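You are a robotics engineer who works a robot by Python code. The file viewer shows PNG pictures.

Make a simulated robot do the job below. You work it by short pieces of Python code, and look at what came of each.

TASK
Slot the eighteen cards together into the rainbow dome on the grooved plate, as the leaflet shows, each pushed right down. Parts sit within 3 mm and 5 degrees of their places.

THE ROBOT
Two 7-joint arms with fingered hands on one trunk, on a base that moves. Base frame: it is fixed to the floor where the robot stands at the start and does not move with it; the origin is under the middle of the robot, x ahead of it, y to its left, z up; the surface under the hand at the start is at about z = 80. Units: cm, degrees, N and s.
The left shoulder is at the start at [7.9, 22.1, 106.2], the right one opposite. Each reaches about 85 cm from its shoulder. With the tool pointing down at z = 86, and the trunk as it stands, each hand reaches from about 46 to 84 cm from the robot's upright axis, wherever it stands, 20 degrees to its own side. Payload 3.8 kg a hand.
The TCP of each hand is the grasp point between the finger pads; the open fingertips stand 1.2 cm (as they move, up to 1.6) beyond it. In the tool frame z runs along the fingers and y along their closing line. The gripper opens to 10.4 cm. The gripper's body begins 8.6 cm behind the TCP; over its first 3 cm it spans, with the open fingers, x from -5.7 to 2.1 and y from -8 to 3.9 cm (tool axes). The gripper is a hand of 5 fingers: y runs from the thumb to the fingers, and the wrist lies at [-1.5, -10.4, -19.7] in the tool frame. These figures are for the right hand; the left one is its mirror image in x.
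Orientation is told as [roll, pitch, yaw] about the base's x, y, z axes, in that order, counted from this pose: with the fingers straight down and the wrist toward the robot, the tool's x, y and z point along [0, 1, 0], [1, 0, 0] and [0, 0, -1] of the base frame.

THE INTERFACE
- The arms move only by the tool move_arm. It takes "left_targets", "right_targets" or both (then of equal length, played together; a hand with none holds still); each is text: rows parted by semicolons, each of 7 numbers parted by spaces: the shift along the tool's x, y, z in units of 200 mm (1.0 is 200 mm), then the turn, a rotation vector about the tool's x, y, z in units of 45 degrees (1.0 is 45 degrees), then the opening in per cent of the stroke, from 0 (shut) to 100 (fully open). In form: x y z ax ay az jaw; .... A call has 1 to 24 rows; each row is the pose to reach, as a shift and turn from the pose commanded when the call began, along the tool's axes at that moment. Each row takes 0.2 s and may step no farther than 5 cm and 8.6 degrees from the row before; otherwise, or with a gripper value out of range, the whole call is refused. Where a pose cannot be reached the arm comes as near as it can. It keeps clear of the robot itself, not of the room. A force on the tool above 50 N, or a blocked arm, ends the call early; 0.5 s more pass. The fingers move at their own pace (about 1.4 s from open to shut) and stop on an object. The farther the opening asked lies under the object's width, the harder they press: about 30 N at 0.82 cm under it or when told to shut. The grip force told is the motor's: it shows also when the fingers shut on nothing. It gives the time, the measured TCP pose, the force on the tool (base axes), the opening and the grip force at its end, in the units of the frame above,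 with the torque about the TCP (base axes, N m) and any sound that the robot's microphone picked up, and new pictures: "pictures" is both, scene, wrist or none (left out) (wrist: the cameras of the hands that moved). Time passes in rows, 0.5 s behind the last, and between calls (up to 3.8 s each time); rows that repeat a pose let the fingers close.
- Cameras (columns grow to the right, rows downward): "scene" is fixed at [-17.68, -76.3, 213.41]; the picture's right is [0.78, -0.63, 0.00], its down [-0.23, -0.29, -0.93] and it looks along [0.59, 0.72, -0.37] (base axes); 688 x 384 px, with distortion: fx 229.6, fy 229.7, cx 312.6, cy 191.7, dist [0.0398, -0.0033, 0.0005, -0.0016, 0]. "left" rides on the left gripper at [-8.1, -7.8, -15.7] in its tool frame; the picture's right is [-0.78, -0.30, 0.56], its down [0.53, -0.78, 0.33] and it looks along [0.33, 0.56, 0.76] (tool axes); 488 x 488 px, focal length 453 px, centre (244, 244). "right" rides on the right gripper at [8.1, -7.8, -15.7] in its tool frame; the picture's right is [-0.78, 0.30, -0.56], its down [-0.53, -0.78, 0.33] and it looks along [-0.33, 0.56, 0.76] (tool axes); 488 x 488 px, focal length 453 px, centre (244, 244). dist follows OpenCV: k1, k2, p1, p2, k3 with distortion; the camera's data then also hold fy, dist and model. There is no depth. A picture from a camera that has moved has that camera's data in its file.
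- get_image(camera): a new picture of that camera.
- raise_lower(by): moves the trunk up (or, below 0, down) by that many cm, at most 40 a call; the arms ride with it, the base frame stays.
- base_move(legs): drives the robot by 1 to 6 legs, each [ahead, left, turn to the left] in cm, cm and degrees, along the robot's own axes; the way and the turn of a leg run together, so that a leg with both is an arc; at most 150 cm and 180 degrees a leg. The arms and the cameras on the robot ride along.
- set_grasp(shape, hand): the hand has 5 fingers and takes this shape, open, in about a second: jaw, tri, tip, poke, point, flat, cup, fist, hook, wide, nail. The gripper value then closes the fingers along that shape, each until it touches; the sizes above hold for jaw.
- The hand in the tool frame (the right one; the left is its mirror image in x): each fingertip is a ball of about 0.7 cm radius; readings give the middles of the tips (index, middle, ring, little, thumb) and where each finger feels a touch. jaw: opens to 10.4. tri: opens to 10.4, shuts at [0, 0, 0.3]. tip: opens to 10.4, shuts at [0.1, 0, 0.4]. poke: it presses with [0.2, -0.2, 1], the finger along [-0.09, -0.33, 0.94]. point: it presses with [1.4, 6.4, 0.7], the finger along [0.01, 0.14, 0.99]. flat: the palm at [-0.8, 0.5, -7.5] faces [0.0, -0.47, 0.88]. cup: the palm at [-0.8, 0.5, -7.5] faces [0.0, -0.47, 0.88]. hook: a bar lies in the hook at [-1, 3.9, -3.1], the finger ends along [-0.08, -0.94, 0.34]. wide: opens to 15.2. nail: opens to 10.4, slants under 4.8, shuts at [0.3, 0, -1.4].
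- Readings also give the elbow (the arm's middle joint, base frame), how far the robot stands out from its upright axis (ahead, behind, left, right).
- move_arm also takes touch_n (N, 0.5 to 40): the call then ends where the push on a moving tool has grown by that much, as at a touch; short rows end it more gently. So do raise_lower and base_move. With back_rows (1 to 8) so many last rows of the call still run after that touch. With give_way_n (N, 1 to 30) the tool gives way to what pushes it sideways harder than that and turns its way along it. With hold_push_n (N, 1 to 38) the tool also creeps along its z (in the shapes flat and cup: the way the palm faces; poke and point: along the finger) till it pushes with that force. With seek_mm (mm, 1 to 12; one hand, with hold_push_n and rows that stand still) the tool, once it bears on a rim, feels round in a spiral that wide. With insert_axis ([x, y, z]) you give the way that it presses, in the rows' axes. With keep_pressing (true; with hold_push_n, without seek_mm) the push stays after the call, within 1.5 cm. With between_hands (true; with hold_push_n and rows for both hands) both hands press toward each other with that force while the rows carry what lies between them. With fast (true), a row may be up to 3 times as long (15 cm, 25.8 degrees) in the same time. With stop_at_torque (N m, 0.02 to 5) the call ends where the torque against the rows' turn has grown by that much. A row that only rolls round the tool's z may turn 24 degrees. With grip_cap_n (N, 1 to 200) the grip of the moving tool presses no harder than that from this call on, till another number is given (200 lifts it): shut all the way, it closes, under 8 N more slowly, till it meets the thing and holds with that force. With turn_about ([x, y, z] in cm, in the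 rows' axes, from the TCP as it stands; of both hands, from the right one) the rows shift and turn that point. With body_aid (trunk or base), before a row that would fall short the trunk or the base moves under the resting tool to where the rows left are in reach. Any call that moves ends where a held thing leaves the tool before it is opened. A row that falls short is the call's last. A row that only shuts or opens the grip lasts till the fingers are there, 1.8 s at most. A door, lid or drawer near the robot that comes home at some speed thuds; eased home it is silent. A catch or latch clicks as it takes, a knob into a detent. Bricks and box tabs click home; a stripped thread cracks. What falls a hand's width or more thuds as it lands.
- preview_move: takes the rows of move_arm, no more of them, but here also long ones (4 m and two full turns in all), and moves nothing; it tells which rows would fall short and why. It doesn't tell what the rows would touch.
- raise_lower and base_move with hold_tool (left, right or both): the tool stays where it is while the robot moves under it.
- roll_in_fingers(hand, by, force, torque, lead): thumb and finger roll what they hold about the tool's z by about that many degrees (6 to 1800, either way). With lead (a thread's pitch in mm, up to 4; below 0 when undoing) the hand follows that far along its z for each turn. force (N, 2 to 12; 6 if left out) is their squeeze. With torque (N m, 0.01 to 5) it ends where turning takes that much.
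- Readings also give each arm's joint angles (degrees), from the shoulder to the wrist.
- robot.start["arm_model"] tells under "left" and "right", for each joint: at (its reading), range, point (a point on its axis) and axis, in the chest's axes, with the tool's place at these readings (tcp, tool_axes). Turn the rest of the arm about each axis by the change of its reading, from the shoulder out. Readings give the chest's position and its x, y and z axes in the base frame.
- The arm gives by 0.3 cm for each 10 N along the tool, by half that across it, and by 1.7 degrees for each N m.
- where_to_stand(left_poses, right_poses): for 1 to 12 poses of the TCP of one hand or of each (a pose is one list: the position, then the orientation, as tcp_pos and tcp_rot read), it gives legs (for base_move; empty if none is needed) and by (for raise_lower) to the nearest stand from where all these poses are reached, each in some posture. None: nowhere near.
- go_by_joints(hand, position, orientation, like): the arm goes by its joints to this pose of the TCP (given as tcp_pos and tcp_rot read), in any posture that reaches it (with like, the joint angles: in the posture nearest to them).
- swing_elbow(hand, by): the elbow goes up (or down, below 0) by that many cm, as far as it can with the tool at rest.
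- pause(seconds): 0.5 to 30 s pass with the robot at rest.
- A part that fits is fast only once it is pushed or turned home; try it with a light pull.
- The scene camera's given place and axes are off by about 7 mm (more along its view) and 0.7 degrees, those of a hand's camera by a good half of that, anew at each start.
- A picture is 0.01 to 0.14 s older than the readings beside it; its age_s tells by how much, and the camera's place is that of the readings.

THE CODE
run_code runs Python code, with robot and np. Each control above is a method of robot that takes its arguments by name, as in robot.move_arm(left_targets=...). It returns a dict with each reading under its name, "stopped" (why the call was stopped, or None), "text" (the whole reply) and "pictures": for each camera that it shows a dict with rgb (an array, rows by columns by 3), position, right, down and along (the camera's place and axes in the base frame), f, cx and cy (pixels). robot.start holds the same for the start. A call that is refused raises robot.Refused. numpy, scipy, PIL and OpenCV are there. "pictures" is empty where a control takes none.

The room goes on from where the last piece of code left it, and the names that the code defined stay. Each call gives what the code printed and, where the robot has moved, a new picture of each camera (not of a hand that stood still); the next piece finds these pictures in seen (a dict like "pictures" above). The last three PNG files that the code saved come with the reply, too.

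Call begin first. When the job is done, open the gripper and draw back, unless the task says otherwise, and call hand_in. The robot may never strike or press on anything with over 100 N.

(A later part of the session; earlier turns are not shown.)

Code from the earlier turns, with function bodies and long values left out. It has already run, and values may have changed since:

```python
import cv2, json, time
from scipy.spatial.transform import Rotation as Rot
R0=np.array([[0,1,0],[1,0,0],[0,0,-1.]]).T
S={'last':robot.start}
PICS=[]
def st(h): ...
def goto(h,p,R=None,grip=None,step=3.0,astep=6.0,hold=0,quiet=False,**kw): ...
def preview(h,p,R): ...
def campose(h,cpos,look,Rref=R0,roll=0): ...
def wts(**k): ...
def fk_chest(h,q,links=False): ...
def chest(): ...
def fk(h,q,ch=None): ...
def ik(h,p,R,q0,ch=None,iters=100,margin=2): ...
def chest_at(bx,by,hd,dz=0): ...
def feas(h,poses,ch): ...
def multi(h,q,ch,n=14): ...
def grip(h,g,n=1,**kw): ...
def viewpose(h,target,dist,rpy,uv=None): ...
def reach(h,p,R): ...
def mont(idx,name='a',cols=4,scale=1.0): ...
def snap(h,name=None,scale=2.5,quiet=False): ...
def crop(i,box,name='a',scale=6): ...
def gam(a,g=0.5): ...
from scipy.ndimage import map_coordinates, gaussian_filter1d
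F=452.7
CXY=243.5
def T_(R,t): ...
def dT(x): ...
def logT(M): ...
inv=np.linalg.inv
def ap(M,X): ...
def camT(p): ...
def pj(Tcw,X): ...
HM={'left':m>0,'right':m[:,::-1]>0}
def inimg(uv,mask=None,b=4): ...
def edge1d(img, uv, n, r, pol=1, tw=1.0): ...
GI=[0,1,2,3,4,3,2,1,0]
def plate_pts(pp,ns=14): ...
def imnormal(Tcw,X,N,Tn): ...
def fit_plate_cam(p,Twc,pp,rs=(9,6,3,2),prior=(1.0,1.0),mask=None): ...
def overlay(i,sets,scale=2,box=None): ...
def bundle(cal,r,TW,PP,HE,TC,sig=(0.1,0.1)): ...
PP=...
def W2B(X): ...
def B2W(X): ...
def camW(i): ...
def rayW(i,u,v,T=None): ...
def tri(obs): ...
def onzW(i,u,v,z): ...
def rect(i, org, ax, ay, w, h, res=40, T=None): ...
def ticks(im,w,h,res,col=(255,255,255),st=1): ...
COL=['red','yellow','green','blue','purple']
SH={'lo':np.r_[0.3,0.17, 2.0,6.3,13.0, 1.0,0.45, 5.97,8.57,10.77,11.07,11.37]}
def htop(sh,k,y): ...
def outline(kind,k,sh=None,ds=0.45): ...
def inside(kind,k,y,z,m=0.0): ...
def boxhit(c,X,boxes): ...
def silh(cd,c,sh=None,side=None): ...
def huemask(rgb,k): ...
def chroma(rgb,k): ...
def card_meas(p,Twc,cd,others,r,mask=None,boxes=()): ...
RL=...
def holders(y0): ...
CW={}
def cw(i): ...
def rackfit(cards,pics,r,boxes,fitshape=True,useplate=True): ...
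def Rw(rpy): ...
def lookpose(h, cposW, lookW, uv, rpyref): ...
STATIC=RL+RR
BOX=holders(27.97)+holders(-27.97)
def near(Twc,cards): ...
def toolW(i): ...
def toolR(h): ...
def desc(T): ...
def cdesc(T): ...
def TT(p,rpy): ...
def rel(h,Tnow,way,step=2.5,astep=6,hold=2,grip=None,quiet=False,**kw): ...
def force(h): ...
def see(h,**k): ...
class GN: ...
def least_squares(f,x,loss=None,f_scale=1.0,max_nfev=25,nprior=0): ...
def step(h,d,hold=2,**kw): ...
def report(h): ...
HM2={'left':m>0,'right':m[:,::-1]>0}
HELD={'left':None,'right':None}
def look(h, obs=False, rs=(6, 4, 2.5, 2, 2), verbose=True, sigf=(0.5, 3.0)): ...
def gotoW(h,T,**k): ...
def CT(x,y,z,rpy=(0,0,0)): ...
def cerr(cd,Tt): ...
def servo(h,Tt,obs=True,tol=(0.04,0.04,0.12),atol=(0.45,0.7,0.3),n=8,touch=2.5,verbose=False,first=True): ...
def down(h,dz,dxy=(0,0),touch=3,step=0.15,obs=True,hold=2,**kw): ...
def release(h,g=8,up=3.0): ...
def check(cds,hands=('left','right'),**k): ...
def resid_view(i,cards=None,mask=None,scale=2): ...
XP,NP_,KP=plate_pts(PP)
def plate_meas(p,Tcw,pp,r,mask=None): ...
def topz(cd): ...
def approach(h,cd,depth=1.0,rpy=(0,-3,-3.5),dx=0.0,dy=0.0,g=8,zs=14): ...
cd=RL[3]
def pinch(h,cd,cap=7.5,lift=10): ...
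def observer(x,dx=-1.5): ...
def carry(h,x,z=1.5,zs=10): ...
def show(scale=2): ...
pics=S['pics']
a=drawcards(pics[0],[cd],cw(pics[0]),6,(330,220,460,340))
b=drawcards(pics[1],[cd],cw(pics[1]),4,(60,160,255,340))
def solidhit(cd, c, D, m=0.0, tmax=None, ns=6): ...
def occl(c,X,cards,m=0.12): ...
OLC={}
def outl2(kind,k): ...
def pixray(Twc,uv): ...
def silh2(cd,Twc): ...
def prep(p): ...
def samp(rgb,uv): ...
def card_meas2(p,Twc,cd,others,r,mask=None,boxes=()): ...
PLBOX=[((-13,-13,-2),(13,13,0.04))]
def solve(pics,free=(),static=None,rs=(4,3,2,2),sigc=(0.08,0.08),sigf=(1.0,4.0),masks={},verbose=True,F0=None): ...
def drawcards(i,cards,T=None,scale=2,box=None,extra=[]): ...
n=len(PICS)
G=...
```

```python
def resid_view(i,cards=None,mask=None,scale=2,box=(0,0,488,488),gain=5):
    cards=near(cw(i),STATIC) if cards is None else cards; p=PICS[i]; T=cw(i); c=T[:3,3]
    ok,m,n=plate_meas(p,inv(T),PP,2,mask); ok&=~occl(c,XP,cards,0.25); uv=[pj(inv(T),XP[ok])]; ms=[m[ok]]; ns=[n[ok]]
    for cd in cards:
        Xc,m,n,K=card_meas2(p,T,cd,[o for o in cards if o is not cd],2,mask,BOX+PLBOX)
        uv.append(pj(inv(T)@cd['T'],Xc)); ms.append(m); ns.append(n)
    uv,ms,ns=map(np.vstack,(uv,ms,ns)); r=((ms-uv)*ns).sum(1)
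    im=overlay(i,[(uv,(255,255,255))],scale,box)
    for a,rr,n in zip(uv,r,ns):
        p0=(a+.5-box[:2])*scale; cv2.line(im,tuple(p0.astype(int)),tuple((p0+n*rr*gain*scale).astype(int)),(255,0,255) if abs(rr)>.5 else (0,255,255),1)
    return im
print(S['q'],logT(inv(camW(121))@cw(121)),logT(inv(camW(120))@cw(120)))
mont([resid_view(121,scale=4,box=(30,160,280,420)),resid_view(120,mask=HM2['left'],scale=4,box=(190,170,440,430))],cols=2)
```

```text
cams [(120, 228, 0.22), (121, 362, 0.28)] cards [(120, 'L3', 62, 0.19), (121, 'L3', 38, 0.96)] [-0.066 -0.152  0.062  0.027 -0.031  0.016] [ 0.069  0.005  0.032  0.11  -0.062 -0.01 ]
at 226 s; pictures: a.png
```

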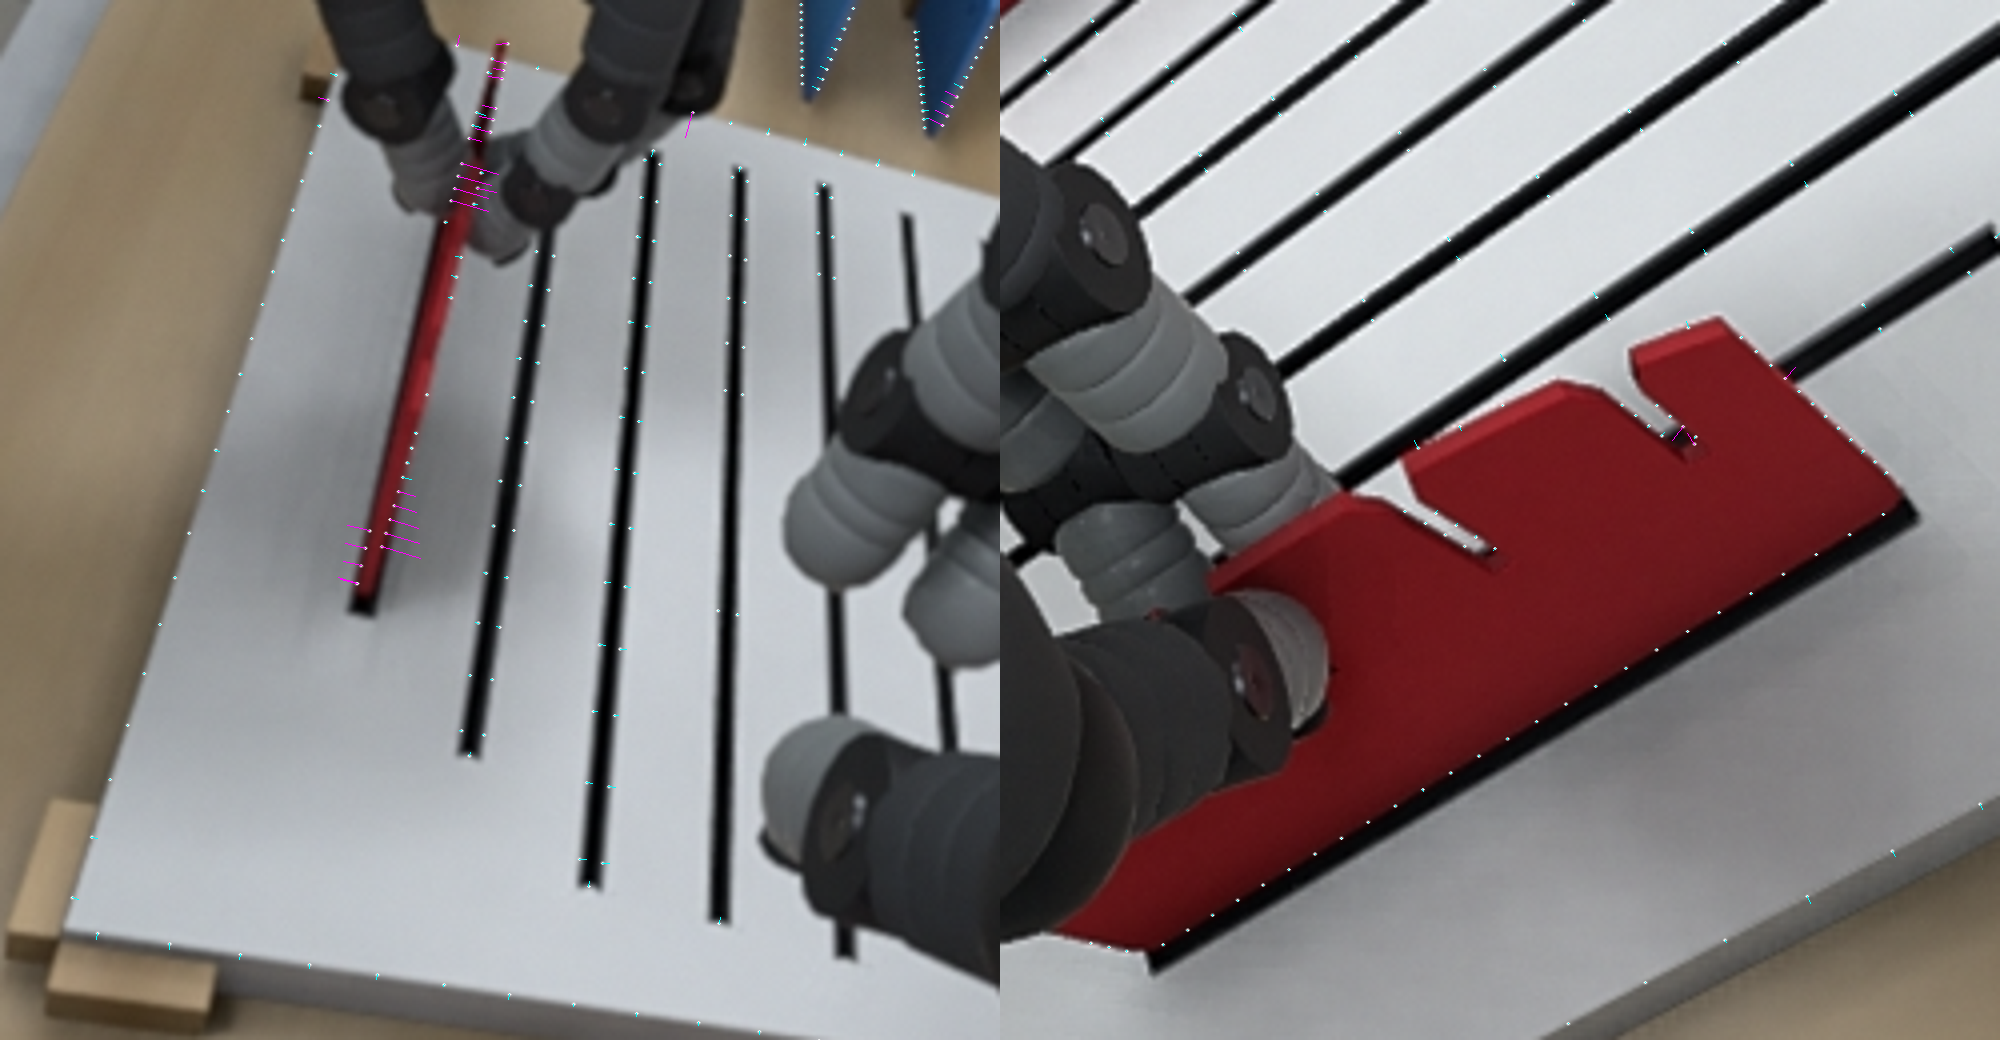

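```python
def chroma(rgb,k):
    r,g,b=[rgb[...,i].astype(np.float32) for i in range(3)]
    return [r-g, (r+g)/2-b, g-(r+b)/2, b-r, (r+b)/2-g][k]
S['cache']={}
def card_meas2(p,Twc,cd,others,r,mask=None,boxes=()):
    c=Twc[:3,3]; Xc,X,uv,n,K=silh2(cd,Twc); k=cd['k']
    ok=inimg(uv,HM[p['hand']] if mask is None else mask)&~boxhit(c,X,boxes)
    if r>2.5: ok&=K<3
    Xc,X,uv,n,K=[a[ok] for a in(Xc,X,uv,n,K)]
    ok=~occl(c,X,others); Xc,X,uv,n,K=[a[ok] for a in(Xc,X,uv,n,K)]
    if len(X)==0: return Xc,uv,n,K
    rgb=p['rgb']; cache=S.setdefault('cache',{})
    if len(cache)>40: cache.clear()
    if (id(rgb),k) not in cache: cache[id(rgb),k]=(chroma(rgb,k),huemask(rgb,k),rgb.astype(np.float32),rgb)
    chm,hm,f32,_=cache[id(rgb),k]
    off,s=edge1d(chm,uv,n,r,-1); m=uv+off[:,None]*n; ok=s>4
    if r<=2.5:
        w=samp(f32,m-1.3*n)-samp(f32,m+1.3*n); nw=np.linalg.norm(w,axis=1); w/=nw[:,None]+1e-9
        S_=np.arange(-3.5,3.51,.25); tt=np.stack([-n[:,1],n[:,0]],1); prof=0
        for kk in(-1,0,1):
            q=(m[:,None,:]+S_[None,:,None]*n[:,None,:]+kk*tt[:,None,:]).reshape(-1,2); prof=prof+(samp(f32,q).reshape(len(m),-1,3)*w[:,None,:]).sum(2)/3
        g=-gaussian_filter1d(prof,2.0,axis=1,order=1); j=g[:,10:-10].argmax(1)+10; ar=np.arange(len(m)); a,b,cc=g[ar,j-1],g[ar,j],g[ar,j+1]
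        o=S_[j]+.25*np.clip(.5*(a-cc)/np.minimum(a-2*b+cc,-1e-9),-1,1); good=(np.abs(o)<0.55)&(nw>18)
        # next to a groove of the plate: trust the colour edge only
        d=pixray(Twc,m); Y=c+d*(-c[2]/d[:,2:]); gi=np.clip(np.round(Y[:,0]/2.4),-4,4); gL=PP[6+np.array(GI)[(gi+4).astype(int)]]
        rim=(np.abs(np.abs(Y[:,0]-2.4*gi)-0.22)<0.17)&(np.abs(Y[:,1])<gL+0.2)
        m=m+np.where(good&~rim,o,0)[:,None]*n; ok&=good|(s>9)
    ij=np.clip((m-1.7*n).round().astype(int),0,487); ok&=hm[ij[:,1],ij[:,0]]
    ij=np.clip((m+2.2*n).round().astype(int),0,487); ok&=~hm[ij[:,1],ij[:,0]]|(K>=3)
    return Xc[ok],m[ok],n[ok],K[ok]
for i in range(104,n,2):
    cd['T']=toolW(i)@G; t0=time.time(); sd=solve([i,i+1],[cd],rs=(7,4,2.5,2,2),masks={i:HM2['left']},sigf=(.5,3),verbose=False); G=inv(toolW(i))@cd['T']
    print(i,cdesc(cd['T']),'inh',cdesc(T_(R0,[0,0,0])@G).round(2),S['q'][-50:],round(time.time()-t0,1))
HELD['left']=(cd,G)
```

```text
104 [-9.66  -0.013  0.33   0.185  0.329  0.318] inh [-0.59  0.06 -5.67  0.99  6.05  3.86] ards [(104, 'L3', 64, 0.29), (105, 'L3', 59, 0.4)] 1.0
106 [-9.654  0.034  0.249  0.247  0.308 -1.553] inh [-0.59  0.09 -5.72  0.92  6.05  2.46] rds [(106, 'L3', 62, 0.35), (107, 'L3', 63, 0.42)] 1.2
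108 [-9.612  0.113  0.394  0.117  0.474 -0.195] inh [-0.62  0.07 -5.63  0.83  6.21  2.32] rds [(108, 'L3', 62, 0.31), (109, 'L3', 58, 0.44)] 1.2
110 [-9.619 -0.032  0.303  0.174  0.438 -0.169] inh [-0.61  0.07 -5.65  0.82  6.14  2.33] ards [(110, 'L3', 62, 0.3), (111, 'L3', 58, 0.44)] 1.2
112 [-9.538 -0.086 -0.245 -1.075 -0.368 -0.311] inh [-0.54 -0.03 -5.61 -0.46  5.38  2.19] rds [(112, 'L3', 36, 0.32), (113, 'L3', 33, 0.41)] 1.0
114 [-9.553 -0.068 -0.377 -2.321 -0.019 -0.216] inh [-0.57 -0.09 -5.58 -1.61  5.71  2.31] ards [(114, 'L3', 36, 0.3), (115, 'L3', 33, 0.36)] 1.1
116 [-9.528 -0.085 -0.339 -1.758 -1.783 -0.289] inh [-0.45 -0.09 -5.6  -1.15  3.97  2.21] ards [(116, 'L3', 35, 0.33), (117, 'L3', 39, 0.5)] 1.0
118 [-9.526 -0.069 -0.539 -3.883 -1.33  -0.239] inh [-0.46 -0.28 -5.57 -3.16  4.39  2.27] rds [(118, 'L3', 35, 0.31), (119, 'L3', 40, 0.45)] 0.9
120 [-9.615 -0.084  0.389 -1.821  0.127 -0.853] inh [-0.59 -0.12 -5.63 -1.24  5.82  1.69] rds [(120, 'L3', 62, 0.34), (121, 'L3', 61, 0.53)] 1.0
at 226 s; pictures: none, as the robot has not moved
```

```python
def inh(h): return cdesc(T_(R0,[0,0,0])@HELD[h][1])
down('left',-0.5,step=0.25,touch=5,obs=False)
for cap in(7.5,14,22):
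    print('cap',cap)
    for k in range(7):
        grip('left',0,4,grip_cap_n=cap); look('left',False,rs=(8,5,2.5,2),verbose=False); print('  ',inh('left').round(2),S['left_grasp_force'],np.array(S['left_fingertips'])[[0,1,4]].ravel(),S['q'][-20:])
```

```text
card [-9.631 -0.127  0.99  -1.819  0.068 -1.039] tool [-9.595  0.035  6.581] F [-0.2  0.   0.3] M [ 0.01 -0.01 -0.02] inh [-0.59 -0.12 -5.56 -1.23  5.83  1.51] {}
cap 7.5
   [-0.6  -0.12 -5.57 -1.28  5.94  1.49] 7.3 [-0.73  0.74  0.39  0.96  0.62  0.38  0.01 -0.57  0.25] 123, 'L3', 62, 0.3)]
   [-0.59 -0.12 -5.59 -1.33  5.97  1.45] 7.1 [-0.73  0.74  0.39  0.96  0.62  0.38  0.01 -0.57  0.25] 124, 'L3', 62, 0.3)]
   [-0.6  -0.12 -5.57 -1.27  5.92  1.49] 7.3 [-0.73  0.74  0.39  0.96  0.62  0.38  0.01 -0.57  0.25] 25, 'L3', 62, 0.29)]
   [-0.63 -0.19 -5.53 -2.25  5.95  0.6 ] 7.4 [-0.83  0.6   0.39  0.96  0.62  0.38  0.12 -0.56  0.19] 26, 'L3', 62, 0.31)]
   [-0.64 -0.19 -5.52 -2.22  5.93  0.6 ] 7.6 [-0.83  0.6   0.39  0.96  0.62  0.38  0.12 -0.56  0.19] 127, 'L3', 62, 0.3)]
   [-0.63 -0.19 -5.52 -2.22  5.93  0.6 ] 7.4 [-0.83  0.6   0.39  0.96  0.62  0.38  0.12 -0.56  0.19] 28, 'L3', 62, 0.31)]
   [-0.57 -0.32 -5.61 -3.34  5.57 -1.8 ] 7.6 [-0.89  0.65  0.39  0.84  0.7   0.44  0.04 -0.56  0.28] 29, 'L3', 60, 0.35)]
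cap 14
   [-0.63 -0.28 -5.52 -2.98  5.97 -1.21] 13.9 [-0.84  0.55  0.46  0.77  0.59  0.38  0.04 -0.56  0.28] 30, 'L3', 61, 0.32)]
   [-0.62 -0.28 -5.54 -2.99  6.02 -1.15] 14.1 [-0.84  0.55  0.46  0.77  0.59  0.38  0.04 -0.56  0.28] 31, 'L3', 61, 0.33)]
   [-0.63 -0.28 -5.54 -2.99  6.02 -1.15] 13.8 [-0.84  0.55  0.46  0.77  0.59  0.38  0.04 -0.56  0.28] 32, 'L3', 61, 0.33)]
   [-0.63 -0.28 -5.54 -3.    6.03 -1.16] 14.1 [-0.84  0.55  0.46  0.77  0.59  0.38  0.04 -0.56  0.28] 33, 'L3', 61, 0.33)]
   [-0.62 -0.32 -5.53 -2.82  5.86 -1.2 ] 14.2 [-0.96  0.58  0.45  0.66  0.58  0.4   0.04 -0.56  0.28] 34, 'L3', 61, 0.34)]
   [-0.62 -0.33 -5.54 -2.78  5.9  -0.98] 14.1 [-0.96  0.58  0.45  0.66  0.58  0.4  -0.01 -0.59  0.35] 35, 'L3', 61, 0.31)]
   [-0.61 -0.34 -5.57 -2.66  6.12 -0.34] 13.8 [-0.96  0.58  0.45  0.66  0.58  0.4  -0.01 -0.59  0.35] 36, 'L3', 61, 0.32)]
cap 22
   [-0.7  -0.2  -5.6  -1.94  7.01  1.5 ] 22.2 [-1.04  0.65  0.43  1.02  0.49  0.35 -0.02 -0.51  0.38] 37, 'L3', 63, 0.27)]
   [-0.7  -0.2  -5.6  -1.98  7.03  1.21] 21.7 [-0.94  0.5   0.46  1.02  0.49  0.35 -0.1  -0.61  0.23] 138, 'L3', 63, 0.3)]
   [-0.61 -0.45 -5.65 -4.18  4.78 -5.72] 22.2 [-1.31  0.33  0.27  0.99  0.55  0.37 -0.1  -0.61  0.23] 39, 'L3', 50, 0.32)]
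   [-0.6  -0.27 -5.52 -2.62  4.73 -1.49] 21.8 [-1.07  0.49  0.41  0.98  0.47  0.45 -0.06 -0.6   0.37] 40, 'L3', 60, 0.32)]
   [-0.5  -0.11 -5.6  -1.58  3.97  1.1 ] 21.6 [-0.75  0.5   0.37  0.98  0.47  0.45 -0.06 -0.6   0.37] 141, 'L3', 61, 0.3)]
   [-0.65 -0.33 -5.6  -0.74  7.37 13.09] 22.6 [-0.48  0.71  0.39  0.9   0.54  0.39 -0.12 -0.4   0.1 ] 42, 'L3', 84, 0.27)]
   [-0.66 -0.37 -5.62 -0.65  7.37 13.13] 22.2 [-0.93  0.37  0.29  0.52  0.78  0.42  0.19 -0.54  0.21] (143, 'L3', 2, 0.0)]
at 247 s; pictures: scene, left
```

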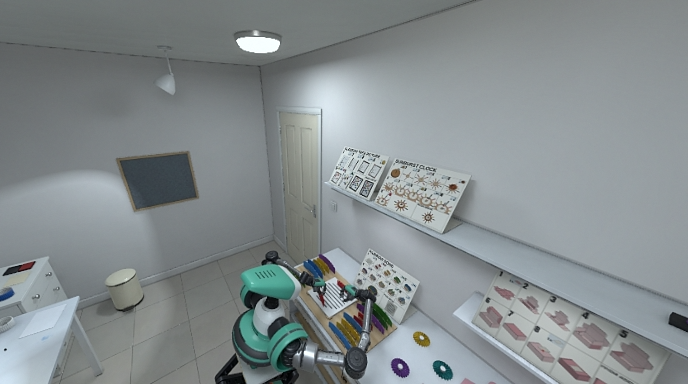

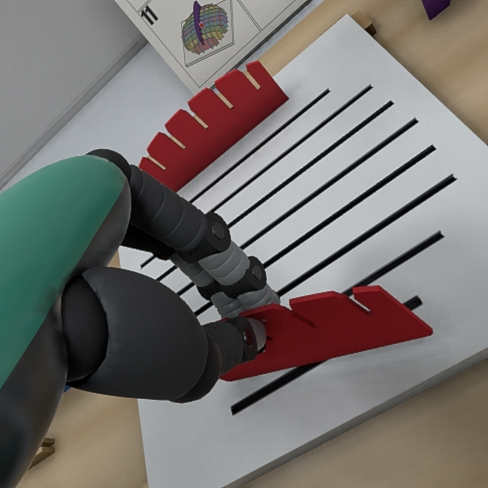

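```python
grip('left',0,2,grip_cap_n=6); report('left')
i=snap('left'); j=snap('right'); mont([i,j],cols=2,scale=2)
```

```text
F [-0.15  0.05 -0.27] M [-0.01 -0.02  0.01] gap 0.0 gf 6.9 tips [[-0.79, 0.58, 0.34], [0.92, 0.66, 0.57], [0.11, -0.66, 0.31]] {'left_touch': [[-0.8, 0.11, 0.23], [0.92, 0.17, 0.41], None, None, [0.13, -0.14, 0.33]]}
pic 144
pic 145
at 248 s; pictures: scene, a.png
```

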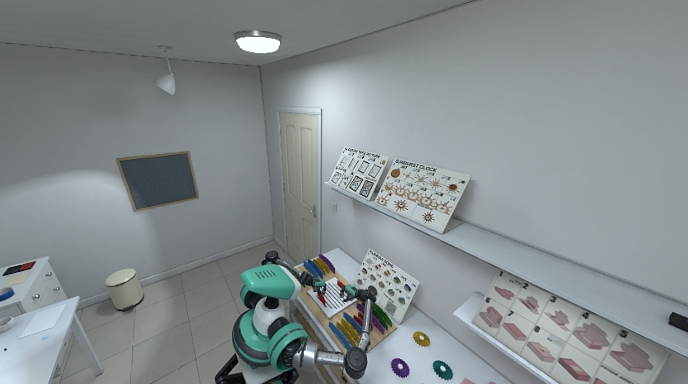

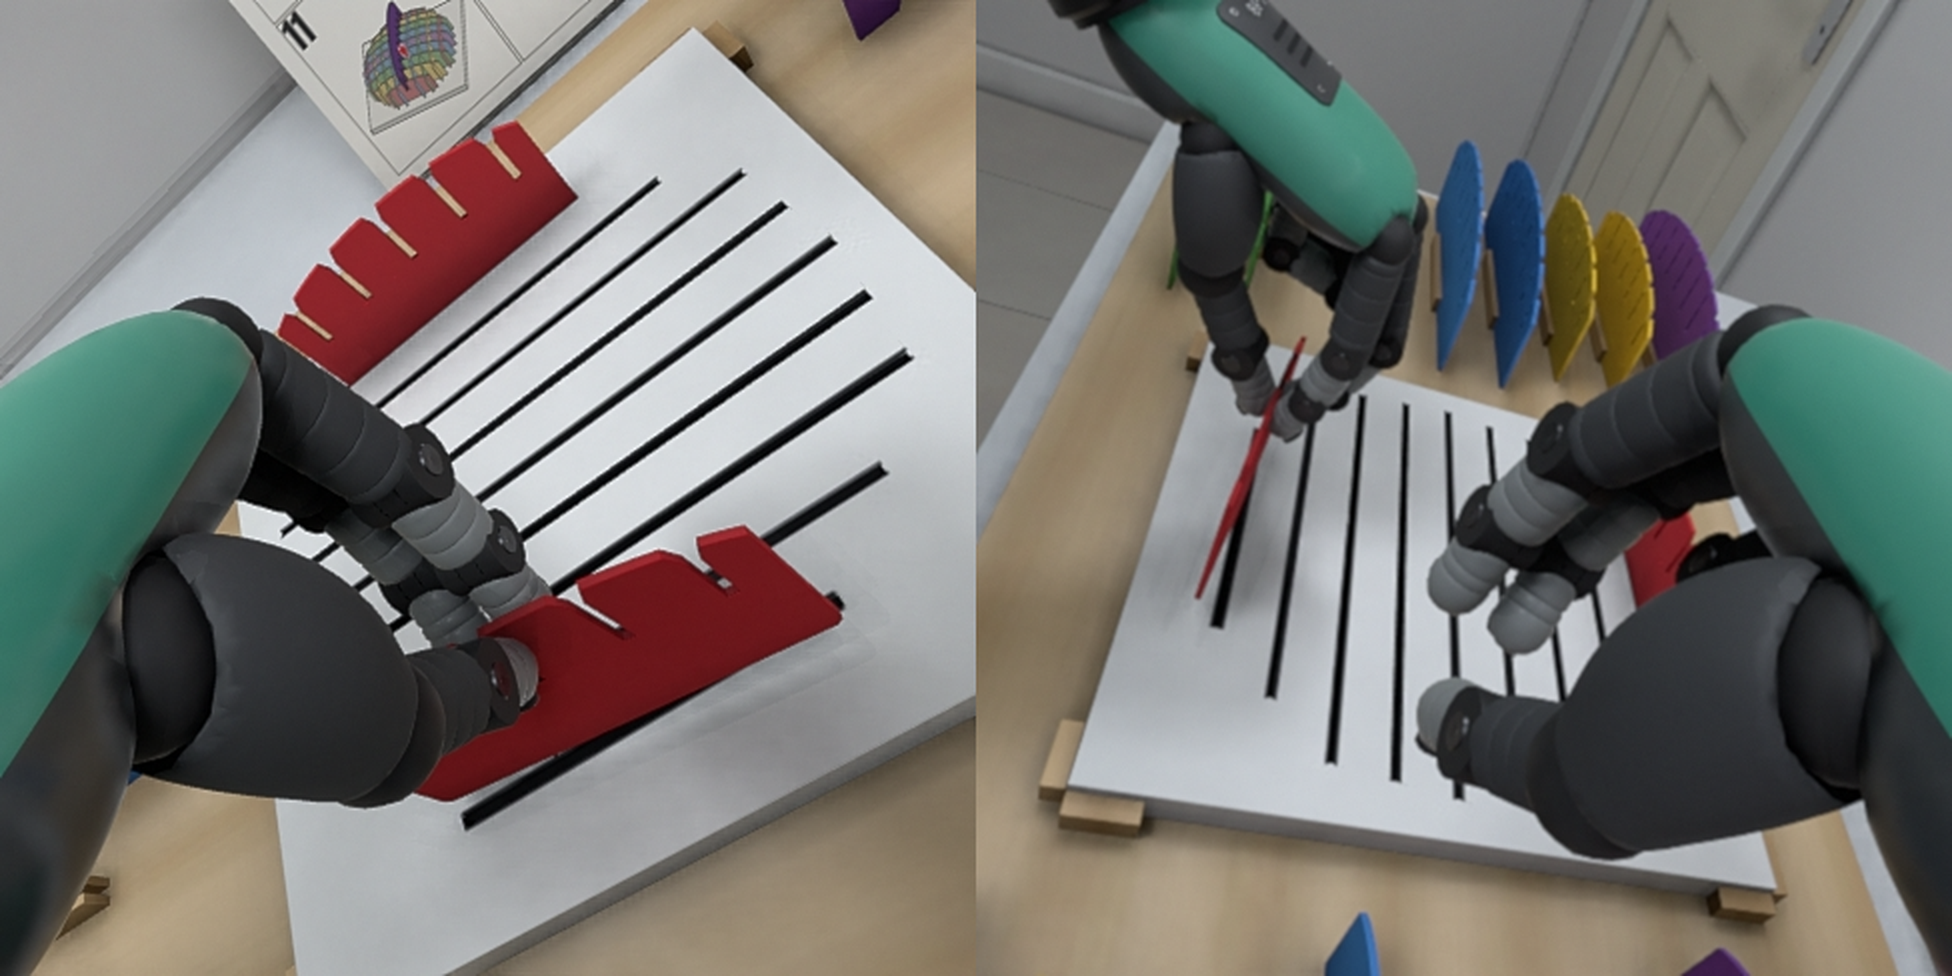

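```python
def coarse(i,cd,G,mask):
    # search yaw and roll about the pinch for the best colour overlap
    Tt=toolW(i); Ti=inv(cw(i)); hm=huemask(PICS[i]['rgb'],cd['k']).astype(np.float32); piv=np.array([0,0,0.35]); best=None
    X,N,K=outline(cd['kind'],cd['k']); sel=K<3; Xi=(X-0.35*N)[sel]; Xo=(X+0.45*N)[sel]
    for yw in np.arange(-12,12.1,1.0):
        for rl in(-3,-1.5,0,1.5,3):
            Rr=Rot.from_euler('yz',[rl,yw],degrees=True).as_matrix(); G2=T_(Rr,piv-Rr@piv)@G; M=Ti@Tt@G2
            a,b=pj(M,Xi),pj(M,Xo); ok=inimg(a,mask)&inimg(b,mask)
            if ok.sum()<10: continue
            a=a[ok].round().astype(int); b=b[ok].round().astype(int)
            sc=(hm[a[:,1],a[:,0]]-hm[b[:,1],b[:,0]]).mean()-0.004*abs(yw)-0.008*abs(rl)
            if best is None or sc>best[0]: best=(sc,G2)
    return best[1]
def look(h,obs=False,rs=(7,4,2.5,2,2),verbose=True,sigf=(0.5,3.0)):
    cd,G=HELD[h]; i=snap(h,quiet=True); pics=[i]; masks={i:HM2[h]}
    if obs: pics.append(snap('right' if h=='left' else 'left',quiet=True))
    cd['T']=toolW(i)@G
    solve([i],static=[c for c in STATIC if c is not cd],masks=masks,rs=(4,2.5),verbose=False)
    G=coarse(i,cd,G,HM2[h]); cd['T']=toolW(i)@G
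    sd=solve(pics,[cd],masks=masks,rs=(7,4,2.5,2,2),verbose=verbose,sigf=sigf)
    G=inv(toolW(i))@cd['T']; HELD[h]=(cd,G); S['pics']=pics
    if verbose: print(' card',cdesc(cd['T']),'sd',sd[-6:],'\n tool',desc(toolW(i)),'inhand',inh(h))
    return toolW(i),cd['T']
HELD['left']=(cd,inv(T_(R0,[0,0,0]))@CT(-0.6,-0.25,-5.55,(-2.5,6,-2)))
for k in range(10):
    grip('left',0,4,grip_cap_n=5); look('left',False,verbose=False); print('  ',S['time_s'],inh('left').round(2),S['left_grasp_force'],np.array(S['left_fingertips'])[[0,1,4]].ravel(),S['q'][-20:])
```

```text
248.8 [-0.68 -0.   -5.54 -0.47  6.33  0.32] 5.4 [-0.91  0.61  0.43  0.76  0.55  0.33 -0.06 -0.65  0.32] 46, 'L3', 62, 0.32)]
   249.7 [-0.67 -0.01 -5.55 -0.5   6.25  0.42] 5.1 [-0.91  0.61  0.43  0.76  0.55  0.33 -0.06 -0.65  0.32] 47, 'L3', 62, 0.29)]
   250.6 [-0.51 -0.07 -5.64 -0.68  4.58  1.75] 5.0 [-0.96  0.71  0.38  0.76  0.55  0.33 -0.06 -0.65  0.32] 48, 'L3', 62, 0.31)]
   251.5 [-0.51 -0.07 -5.63 -0.65  4.55  1.76] 5.1 [-0.96  0.71  0.38  0.76  0.55  0.33 -0.06 -0.65  0.32] 149, 'L3', 62, 0.3)]
   252.4 [-0.54 -0.12 -5.59 -1.    5.11  0.61] 4.7 [-0.83  0.66  0.52  0.76  0.55  0.33 -0.02 -0.62  0.17] 50, 'L3', 62, 0.32)]
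   253.3 [-0.54 -0.12 -5.6  -1.02  5.13  0.63] 4.3 [-0.83  0.66  0.52  0.76  0.55  0.33 -0.02 -0.62  0.17] 51, 'L3', 62, 0.33)]
   254.2 [-0.54 -0.12 -5.59 -1.01  5.11  0.6 ] 4.9 [-0.83  0.66  0.52  0.76  0.55  0.33 -0.02 -0.62  0.17] 52, 'L3', 62, 0.31)]
   255.1 [-0.54 -0.12 -5.58 -1.04  5.1   0.58] 4.7 [-0.83  0.66  0.52  0.76  0.55  0.33 -0.02 -0.62  0.17] 53, 'L3', 62, 0.32)]
   256.0 [-0.54 -0.12 -5.59 -1.    5.11  0.6 ] 4.9 [-0.83  0.66  0.52  0.76  0.55  0.33 -0.02 -0.62  0.17] 54, 'L3', 62, 0.32)]
   256.9 [-0.52 -0.13 -5.59 -1.11  4.94  2.05] 4.7 [-0.82  0.64  0.32  0.76  0.55  0.33 -0.03 -0.62  0.31] 55, 'L3', 62, 0.28)]
at 257 s; pictures: scene
```

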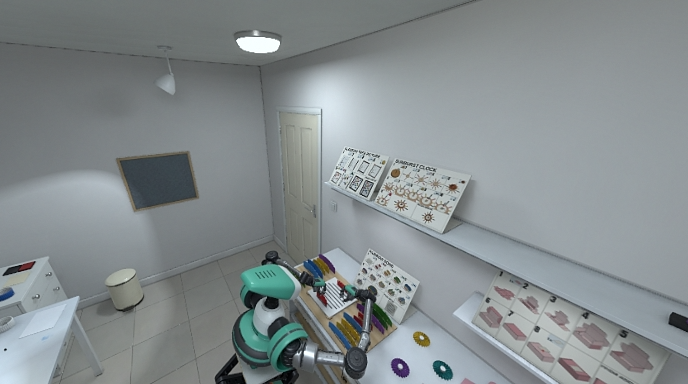

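```python
def corners(cd):
    L=SH[cd['kind']][7+cd['k']]; return ap(cd['T'],[[0,-L,0],[0,L,0]])
def steer(h,Tt,done,n=10,atol=(0.4,0.8,0.3),touch=2.5,obs=True,first=True,tag=''):
    cd=HELD[h][0]
    for it in range(n+1):
        if it or first: Tn,Tc=look(h,obs,verbose=False)
        else: Tn,Tc=toolW(S['pics'][0]),cd['T']
        e=cerr(cd,Tt); print('  '+tag,'err',e.round(2),'F',force(h)[0].round(1))
        if done(e): return True
        if it==n: return False
        oka=np.abs(e[3:])<atol; e2=e.copy()
        e2[3:]=np.where(oka,e[3:],np.where(np.abs(e[3:])<1,0.35*e[3:],0.2*np.sign(e[3:])))
        e2[:3]=np.where(np.abs(e[:3])<0.2,0.25*e[:3],0)
        rel(h,Tn,Tt@CT(*e2[:3],e2[3:])@inv(Tc)@Tn,step=0.5,hold=1,touch_n=touch)
        if S['stopped']: look(h,obs,verbose=False); return False
def movecard(h,Tt,touch=2.5,step=0.2,obs=True,hold=2,tag=''):
    cd=HELD[h][0]; Tn=toolW(S['pics'][0]); rel(h,Tn,Tt@inv(cd['T'])@Tn,step=step,astep=0.8,touch_n=touch,hold=hold); f,m=force(h); stp=S['stopped']
    Tn,Tc=look(h,obs,verbose=False); c=corners(cd)
    print('  '+tag,'card',cdesc(Tc).round(2),'R',c[0].round(2),'L',c[1].round(2),'F',f.round(1),'inh',inh(h).round(1))
    return stp
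def shifted(T,d): T=T.copy(); T[:3,3]+=d; return T
def enter(h,x,tries=4):
    cd=HELD[h][0]; L=SH['lo'][7+cd['k']]; rho=np.degrees(0.25/L)
    for a in range(tries):
        TA=CT(x,0.09,0.5,(rho,0,0))
        def doneA(e):
            c=corners(cd); return abs(c[0,0]-x)<0.06 and abs(c[1,0]-x)<0.25 and 0.03<c[0,1]+L<0.2 and 0.1<c[0,2]<0.4 and 0.3<c[1,2]-c[0,2]<0.85 and abs(e[4])<1.3
        if not steer(h,TA,doneA,n=12,tag='A'): continue
        c=corners(cd); stp=movecard(h,shifted(cd['T'],[-(c[0,0]-x)*.6,0,-0.3-c[0,2]]),touch=2,tag='B',hold=1); c=corners(cd)
        if c[0,2]<-0.2 and abs(c[0,0]-x)<0.14: return True
        movecard(h,shifted(cd['T'],[0,0,0.6]),touch=5,tag='back')
    return False
grip('left',0,1,grip_cap_n=6)
print(enter('left',-9.6)); show()
```

```text
A err [-0.04 -0.22  0.38 -4.48  0.27 -0.88] F [-0.2  0.1  0. ]
  A err [-0.06  0.06 -0.01 -0.21  0.2  -0.36] F [0.1 0.4 0.5]
  A err [-0.03  0.04 -0.   -0.36  0.34  0.13] F [-0.3 -0.2  0. ]
  B card [-9.56  0.09 -0.09  1.75  0.27 -0.05] R [-9.56 -5.89 -0.28] L [-9.55  6.07  0.09] F [-0.1 -0.6 -0.4] inh [-0.6 -0.2 -5.7 -1.9  6.1  1.5]
True
at 260 s; pictures: scene, left, a.png
```

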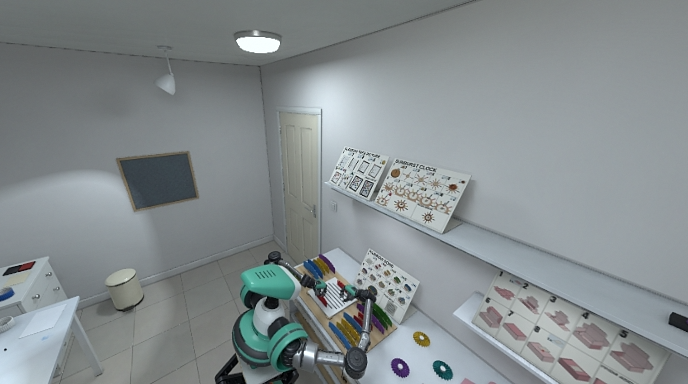

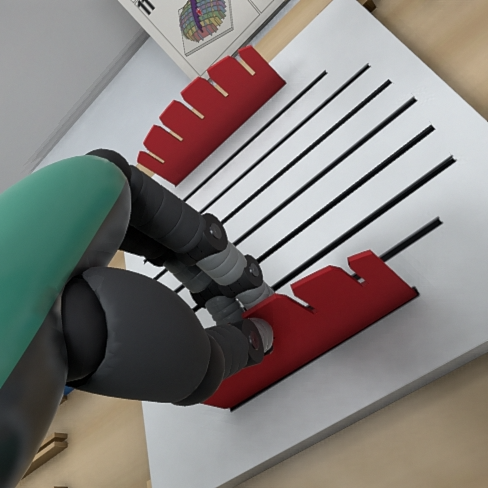

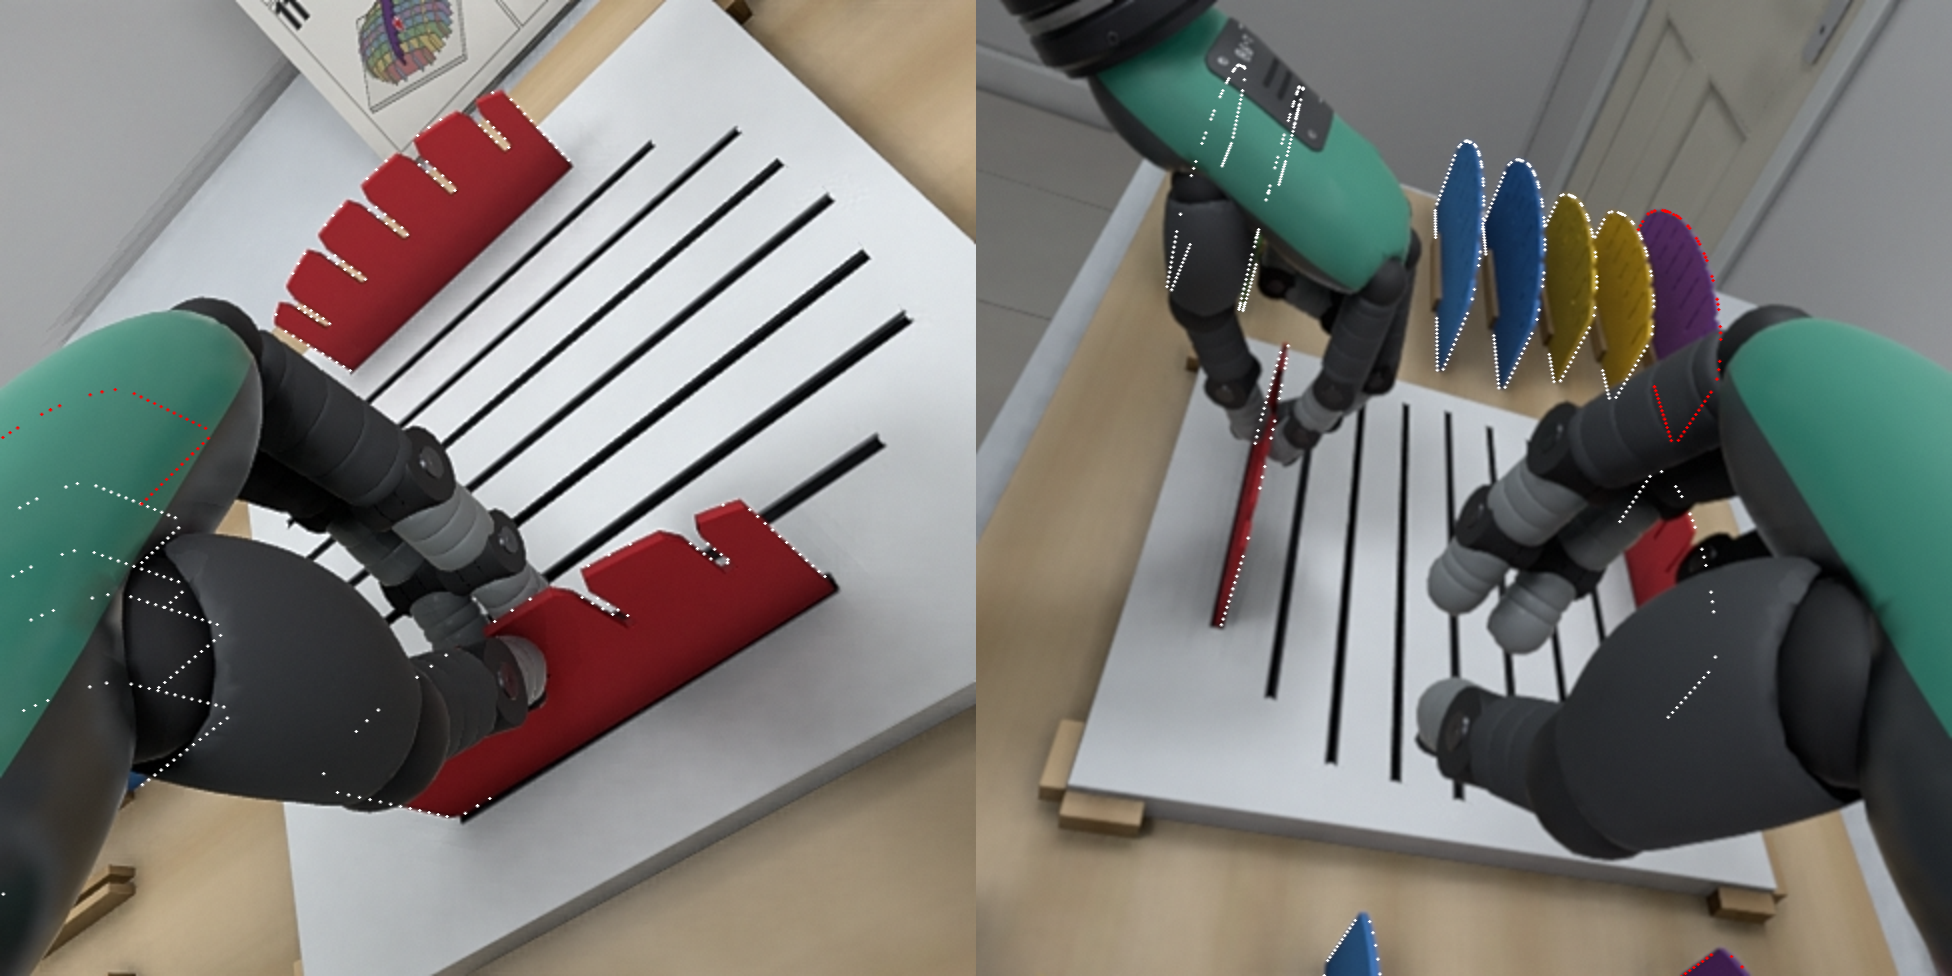

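```python
S['guide']=None
def look(h,obs=False,rs=None,verbose=True,sigf=(0.5,3.0)):
    cd,G=HELD[h]; i=snap(h,quiet=True); pics=[i]; masks={i:HM2[h]}
    if obs: pics.append(snap('right' if h=='left' else 'left',quiet=True))
    cd['T']=toolW(i)@G
    solve([i],static=[c for c in STATIC if c is not cd],masks=masks,rs=(4,2.5),verbose=False)
    G=coarse(i,cd,G,HM2[h]); cd['T']=toolW(i)@G; F0=None
    if S['guide'] is not None:
        d=cdesc(cd['T']); F0=[CT(S['guide'],d[1],d[2],(d[3],d[4],0))]; sigf=(0.012,0.5,0.5,3,3,0.12)
    sd=solve(pics,[cd],masks=masks,rs=(7,4,2.5,2,2),verbose=verbose,sigf=sigf,F0=F0)
    G=inv(toolW(i))@cd['T']; HELD[h]=(cd,G); S['pics']=pics
    if verbose: print(' card',cdesc(cd['T']),'sd',sd[-6:],'\n tool',desc(toolW(i)),'inhand',inh(h))
    return toolW(i),cd['T']
def seat(h,x,zend=-1.1):
    cd=HELD[h][0]; L=SH['lo'][7+cd['k']]; S['guide']=x; look(h,True,verbose=False)
    for a in range(5):
        for it in range(4):
            d=cdesc(cd['T']); c=corners(cd)
            if d[1]<0.015 and c[1,2]>-0.1 or c[1,2]<-0.25: break
            movecard(h,CT(x,-0.02,max(d[2],0.1-(c[1,2]-d[2])),(d[3],d[4]*0.5,0)),touch=2,tag='C',hold=1)
        d=cdesc(cd['T']); c=corners(cd)
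        if c[1,2]<-0.25 and c[0,2]<-0.25: break
        movecard(h,CT(x,-0.02,-0.5,(d[3]*0.35,d[4]*0.5,0)),touch=2,tag='D',hold=1,step=0.15); c=corners(cd)
        if c[1,2]<-0.25 and c[0,2]<-0.25: break
        if c[0,2]>-0.2: return False
        movecard(h,CT(x,-0.03,-0.1,(np.degrees(0.25/L),0,0)),touch=4,tag='back',hold=1)
    else: return False
    d=cdesc(cd['T'])
    if d[2]>zend+0.25: movecard(h,CT(x,0,zend+0.15,(0,d[4]*0.3,0)),touch=2.5,tag='E',step=0.15)
    for it in range(3):
        d=cdesc(cd['T']); stp=movecard(h,CT(x,0,zend-0.1 if zend<-1.05 else zend,(d[3]*0.5,d[4]*0.3,0)),touch=3,tag='F',step=0.08)
        if stp or force(h)[0][2]>1.5 or (zend>-1.05 and cd['T'][2,3]<zend+0.1): break
    return True
print(seat('left',-9.6))
```

```text
C card [-9.6   0.01 -0.05  1.82 -0.16  0.12] R [-9.59 -5.96 -0.24] L [-9.61  5.99  0.14] F [ 0.9 -0.  -0.6] inh [-0.6 -0.1 -5.7 -1.8  5.7  1.7]
  D card [-9.58  0.05 -0.42  2.07  0.03  0.04] R [-9.58 -5.93 -0.64] L [-9.59  6.03 -0.2 ] F [-0.2 -0.3  1.5] inh [-0.6 -0.  -5.6 -0.2  6.1  1.7]
  back card [-9.58 -0.04 -0.27  2.09 -0.58  0.02] R [-9.58 -6.02 -0.49] L [-9.58  5.94 -0.05] F [-0.5 -0.1 -0.3] inh [-0.6 -0.  -5.7 -0.7  5.7  1.6]
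  D card [-9.58 -0.05 -0.41  0.6   0.01 -0.07] R [-9.59 -6.04 -0.47] L [-9.57  5.93 -0.35] F [ 0.2 -0.2 -0.3] inh [-0.6 -0.1 -5.6 -0.8  6.   1.8]
  E card [-9.59 -0.02 -1.07  0.08 -0.96  0.06] R [-9.58 -6.01 -1.08] L [-9.59  5.96 -1.06] F [-0.1 -0.3  0.2] inh [-0.5 -0.1 -5.7 -0.9  4.7  1.9]
  F card [-9.59 -0.03 -1.08  0.01 -0.68  0.  ] R [-9.59 -6.01 -1.08] L [-9.59  5.95 -1.08] F [0.1 0.8 2.5] inh [-0.5 -0.1 -5.7 -0.5  4.8  1.9]
True
at 266 s; pictures: scene, left
```

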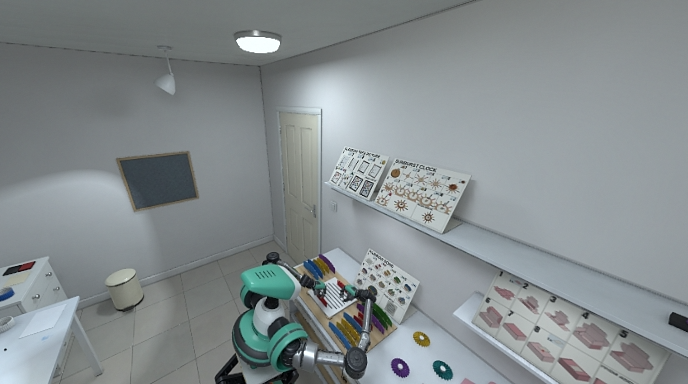

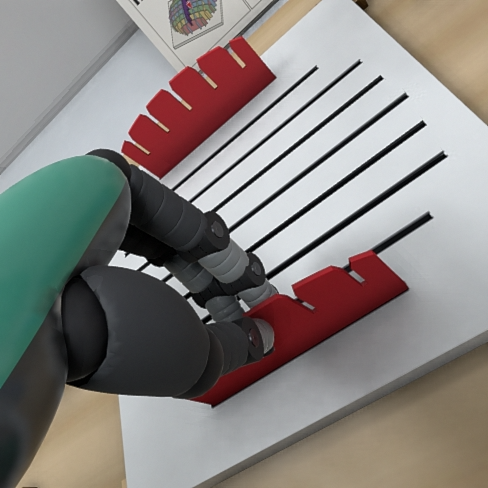

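```python
def placed(cd,x): cd['gx']=x; cd['placed']=True
def checklo(cds,pics=None,zs=0.05,hands=('left','right')):
    if pics is None: pics=[snap(h,quiet=True) for h in hands]
    S['pics']=pics
    solve(pics,cds,sigf=(0.015,0.1,zs,0.15,2,0.12),F0=[CT(c['gx'],0,-1.09) for c in cds],rs=(5,3,2,2),verbose=False)
    for c in sorted(cds,key=lambda c:c['gx']): print(' ',c['name'],COL[c['k']],cdesc(c['T']).round(2))
def PL(): return [c for c in RL if c.get('placed')]
S['guide']=None; cd=release('left'); placed(cd,-9.6); placed(RL[2],9.6); checklo(PL())
cd=RL[6]; Tn=approach('left',cd,0.95,(0,-3.5,-2))
```

```text
F [-0.    0.13  0.78] M [0.04 0.06 0.01] gap 0.61 gf 0.1 tips [[-0.78, 1.08, 0.37], [0.86, 1.15, 0.44], [-0.06, -1.2, 0.36]] {}
  L3 red [-9.57 -0.02 -1.06 -0.02 -0.24 -0.  ]
  L2 red [ 9.6  -0.02 -1.09 -0.03 -0.14  0.05]
  above [ 0.02  -0.048  0.057 -0.11   0.185 -0.122]
  at [ 0.019 -0.044  0.005 -0.102  0.255 -0.126]
  F [ 0.14 -0.02  0.55] M [-0.02 -0.01  0.  ] gap 0.61 gf 0.1 tips [[-0.78, 1.08, 0.37], [0.86, 1.15, 0.44], [-0.06, -1.2, 0.36]] {}
at 279 s; pictures: scene, left
```

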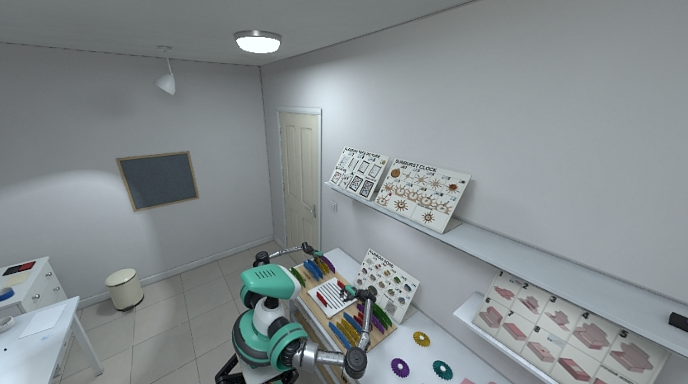

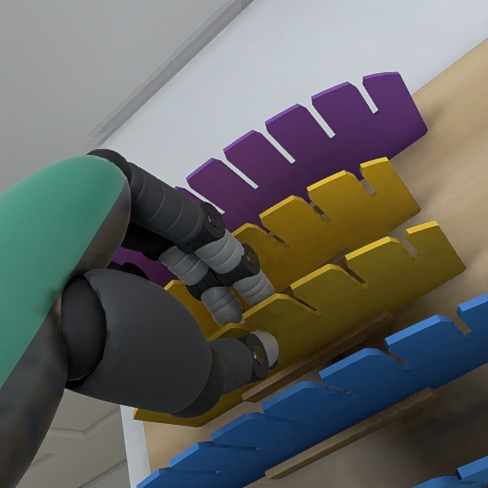

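```python
pinch('left',cd,cap=6)
observer(7.2); carry('left',7.2,z=2.0); ok=enter('left',7.2); print(ok); show()
```

```text
F [0.05 0.15 0.15] M [ 0.01 -0.05  0.03] gap 0.0 gf 6.0 tips [[-0.89, 0.51, 0.44], [1.01, 0.65, 0.46], [0.03, -0.77, 0.24]] {'left_touch': [[-0.89, 0.07, 0.4], [0.98, -0.02, 0.32], None, None, [0.05, -0.18, 0.24]]}
  inh [-0.482  0.099 -6.608  0.613  3.681  1.129] F [-0.2 -0.1 -0.2]
  F [-0.25  0.47 -0.17] M [-0.03  0.01 -0.02] gap 0.0 gf 6.1 tips [[-0.89, 0.51, 0.44], [1.01, 0.65, 0.46], [0.02, -0.66, 0.27]] {'left_touch': [[-0.85, 0.06, 0.53], [0.95, 0.08, 0.47], None, None, [0.02, -0.14, 0.24]]}
  cams [(184, 121, 0.17)] cards [(184, 'L6', 92, 0.27)]
 card [ 7.755 27.897  9.975 -0.633  1.501 -3.813] sd [0.009 0.008 0.025 0.073 0.068 0.041] 
 tool [ 7.991 27.898 16.619 -0.137 -3.253 -2.131] inhand [-0.612  0.006 -6.621 -0.591  4.757 -1.676]
obs [  9.3 -18.   12.   41.9  -6.9  46.6] None
  over [ 7.424 -0.11  10.018 -0.604 -0.703  0.522]
  A err [-0.08  0.13  1.46 -0.38  1.13  2.51] F [-0.2 -0.1 -0.2]
  A err [ 0.    0.18  0.08  0.57 -0.1   0.81] F [-0.1  1.2  0.4]
  A err [ 0.    0.02 -0.   -0.12 -0.22  0.32] F [-1.2 -0.5 -0.1]
  B card [ 7.28 -0.06 -0.08  0.28 -0.6  -0.51] R [ 7.2  -8.65 -0.12] L [ 7.36  8.53 -0.03] F [ 0.1 -0.9  0. ] inh [-0.6  0.  -6.7 -0.1  4.8  1.2]
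  back card [ 7.25 -0.07  0.47  0.07 -0.19 -0.65] R [ 7.15 -8.66  0.46] L [7.34 8.52 0.48] F [ 0.3  0.1 -0.2] inh [-0.6  0.  -6.7 -0.3  5.1  1. ]
  A err [ 0.05 -0.16 -0.02 -1.59 -0.22 -0.63] F [ 0.3  0.1 -0.2]
  A err [ 0.   -0.11 -0.01 -0.16 -0.23 -0.12] F [-0.2 -0.8  1.2]
  A err [-0.03 -0.03  0.02 -0.13 -0.29 -0.13] F [ 0.4 -0.3  1.1]
  B card [ 7.2   0.13  0.02  1.39 -0.52 -0.13] R [ 7.19 -8.46 -0.19] L [7.22 8.72 0.22] F [-0.3 -0.4  0.4] inh [-0.6 -0.  -6.7 -0.5  4.9  1.1]
  back card [ 7.18  0.11  0.78  1.67 -0.34 -0.21] R [ 7.15 -8.48  0.53] L [7.21 8.7  1.03] F [ 0.4  0.5 -0.4] inh [-0.6 -0.  -6.6 -0.3  5.   0.9]
  A err [-0.02  0.03  0.28  0.01 -0.33 -0.2 ] F [ 0.4  0.5 -0.4]
  A err [ 0.01 -0.   -0.09 -0.19 -0.21 -0.16] F [ 1.3 -0.3  0.5]
  B card [ 7.25  0.15 -0.12  1.29 -0.6  -0.2 ] R [ 7.22 -8.44 -0.32] L [7.27 8.74 0.07] F [ 0.1 -0.8  0.7] inh [-0.6 -0.  -6.7 -0.7  4.9  1. ]
True
at 306 s; pictures: scene, right, left, a.png
```

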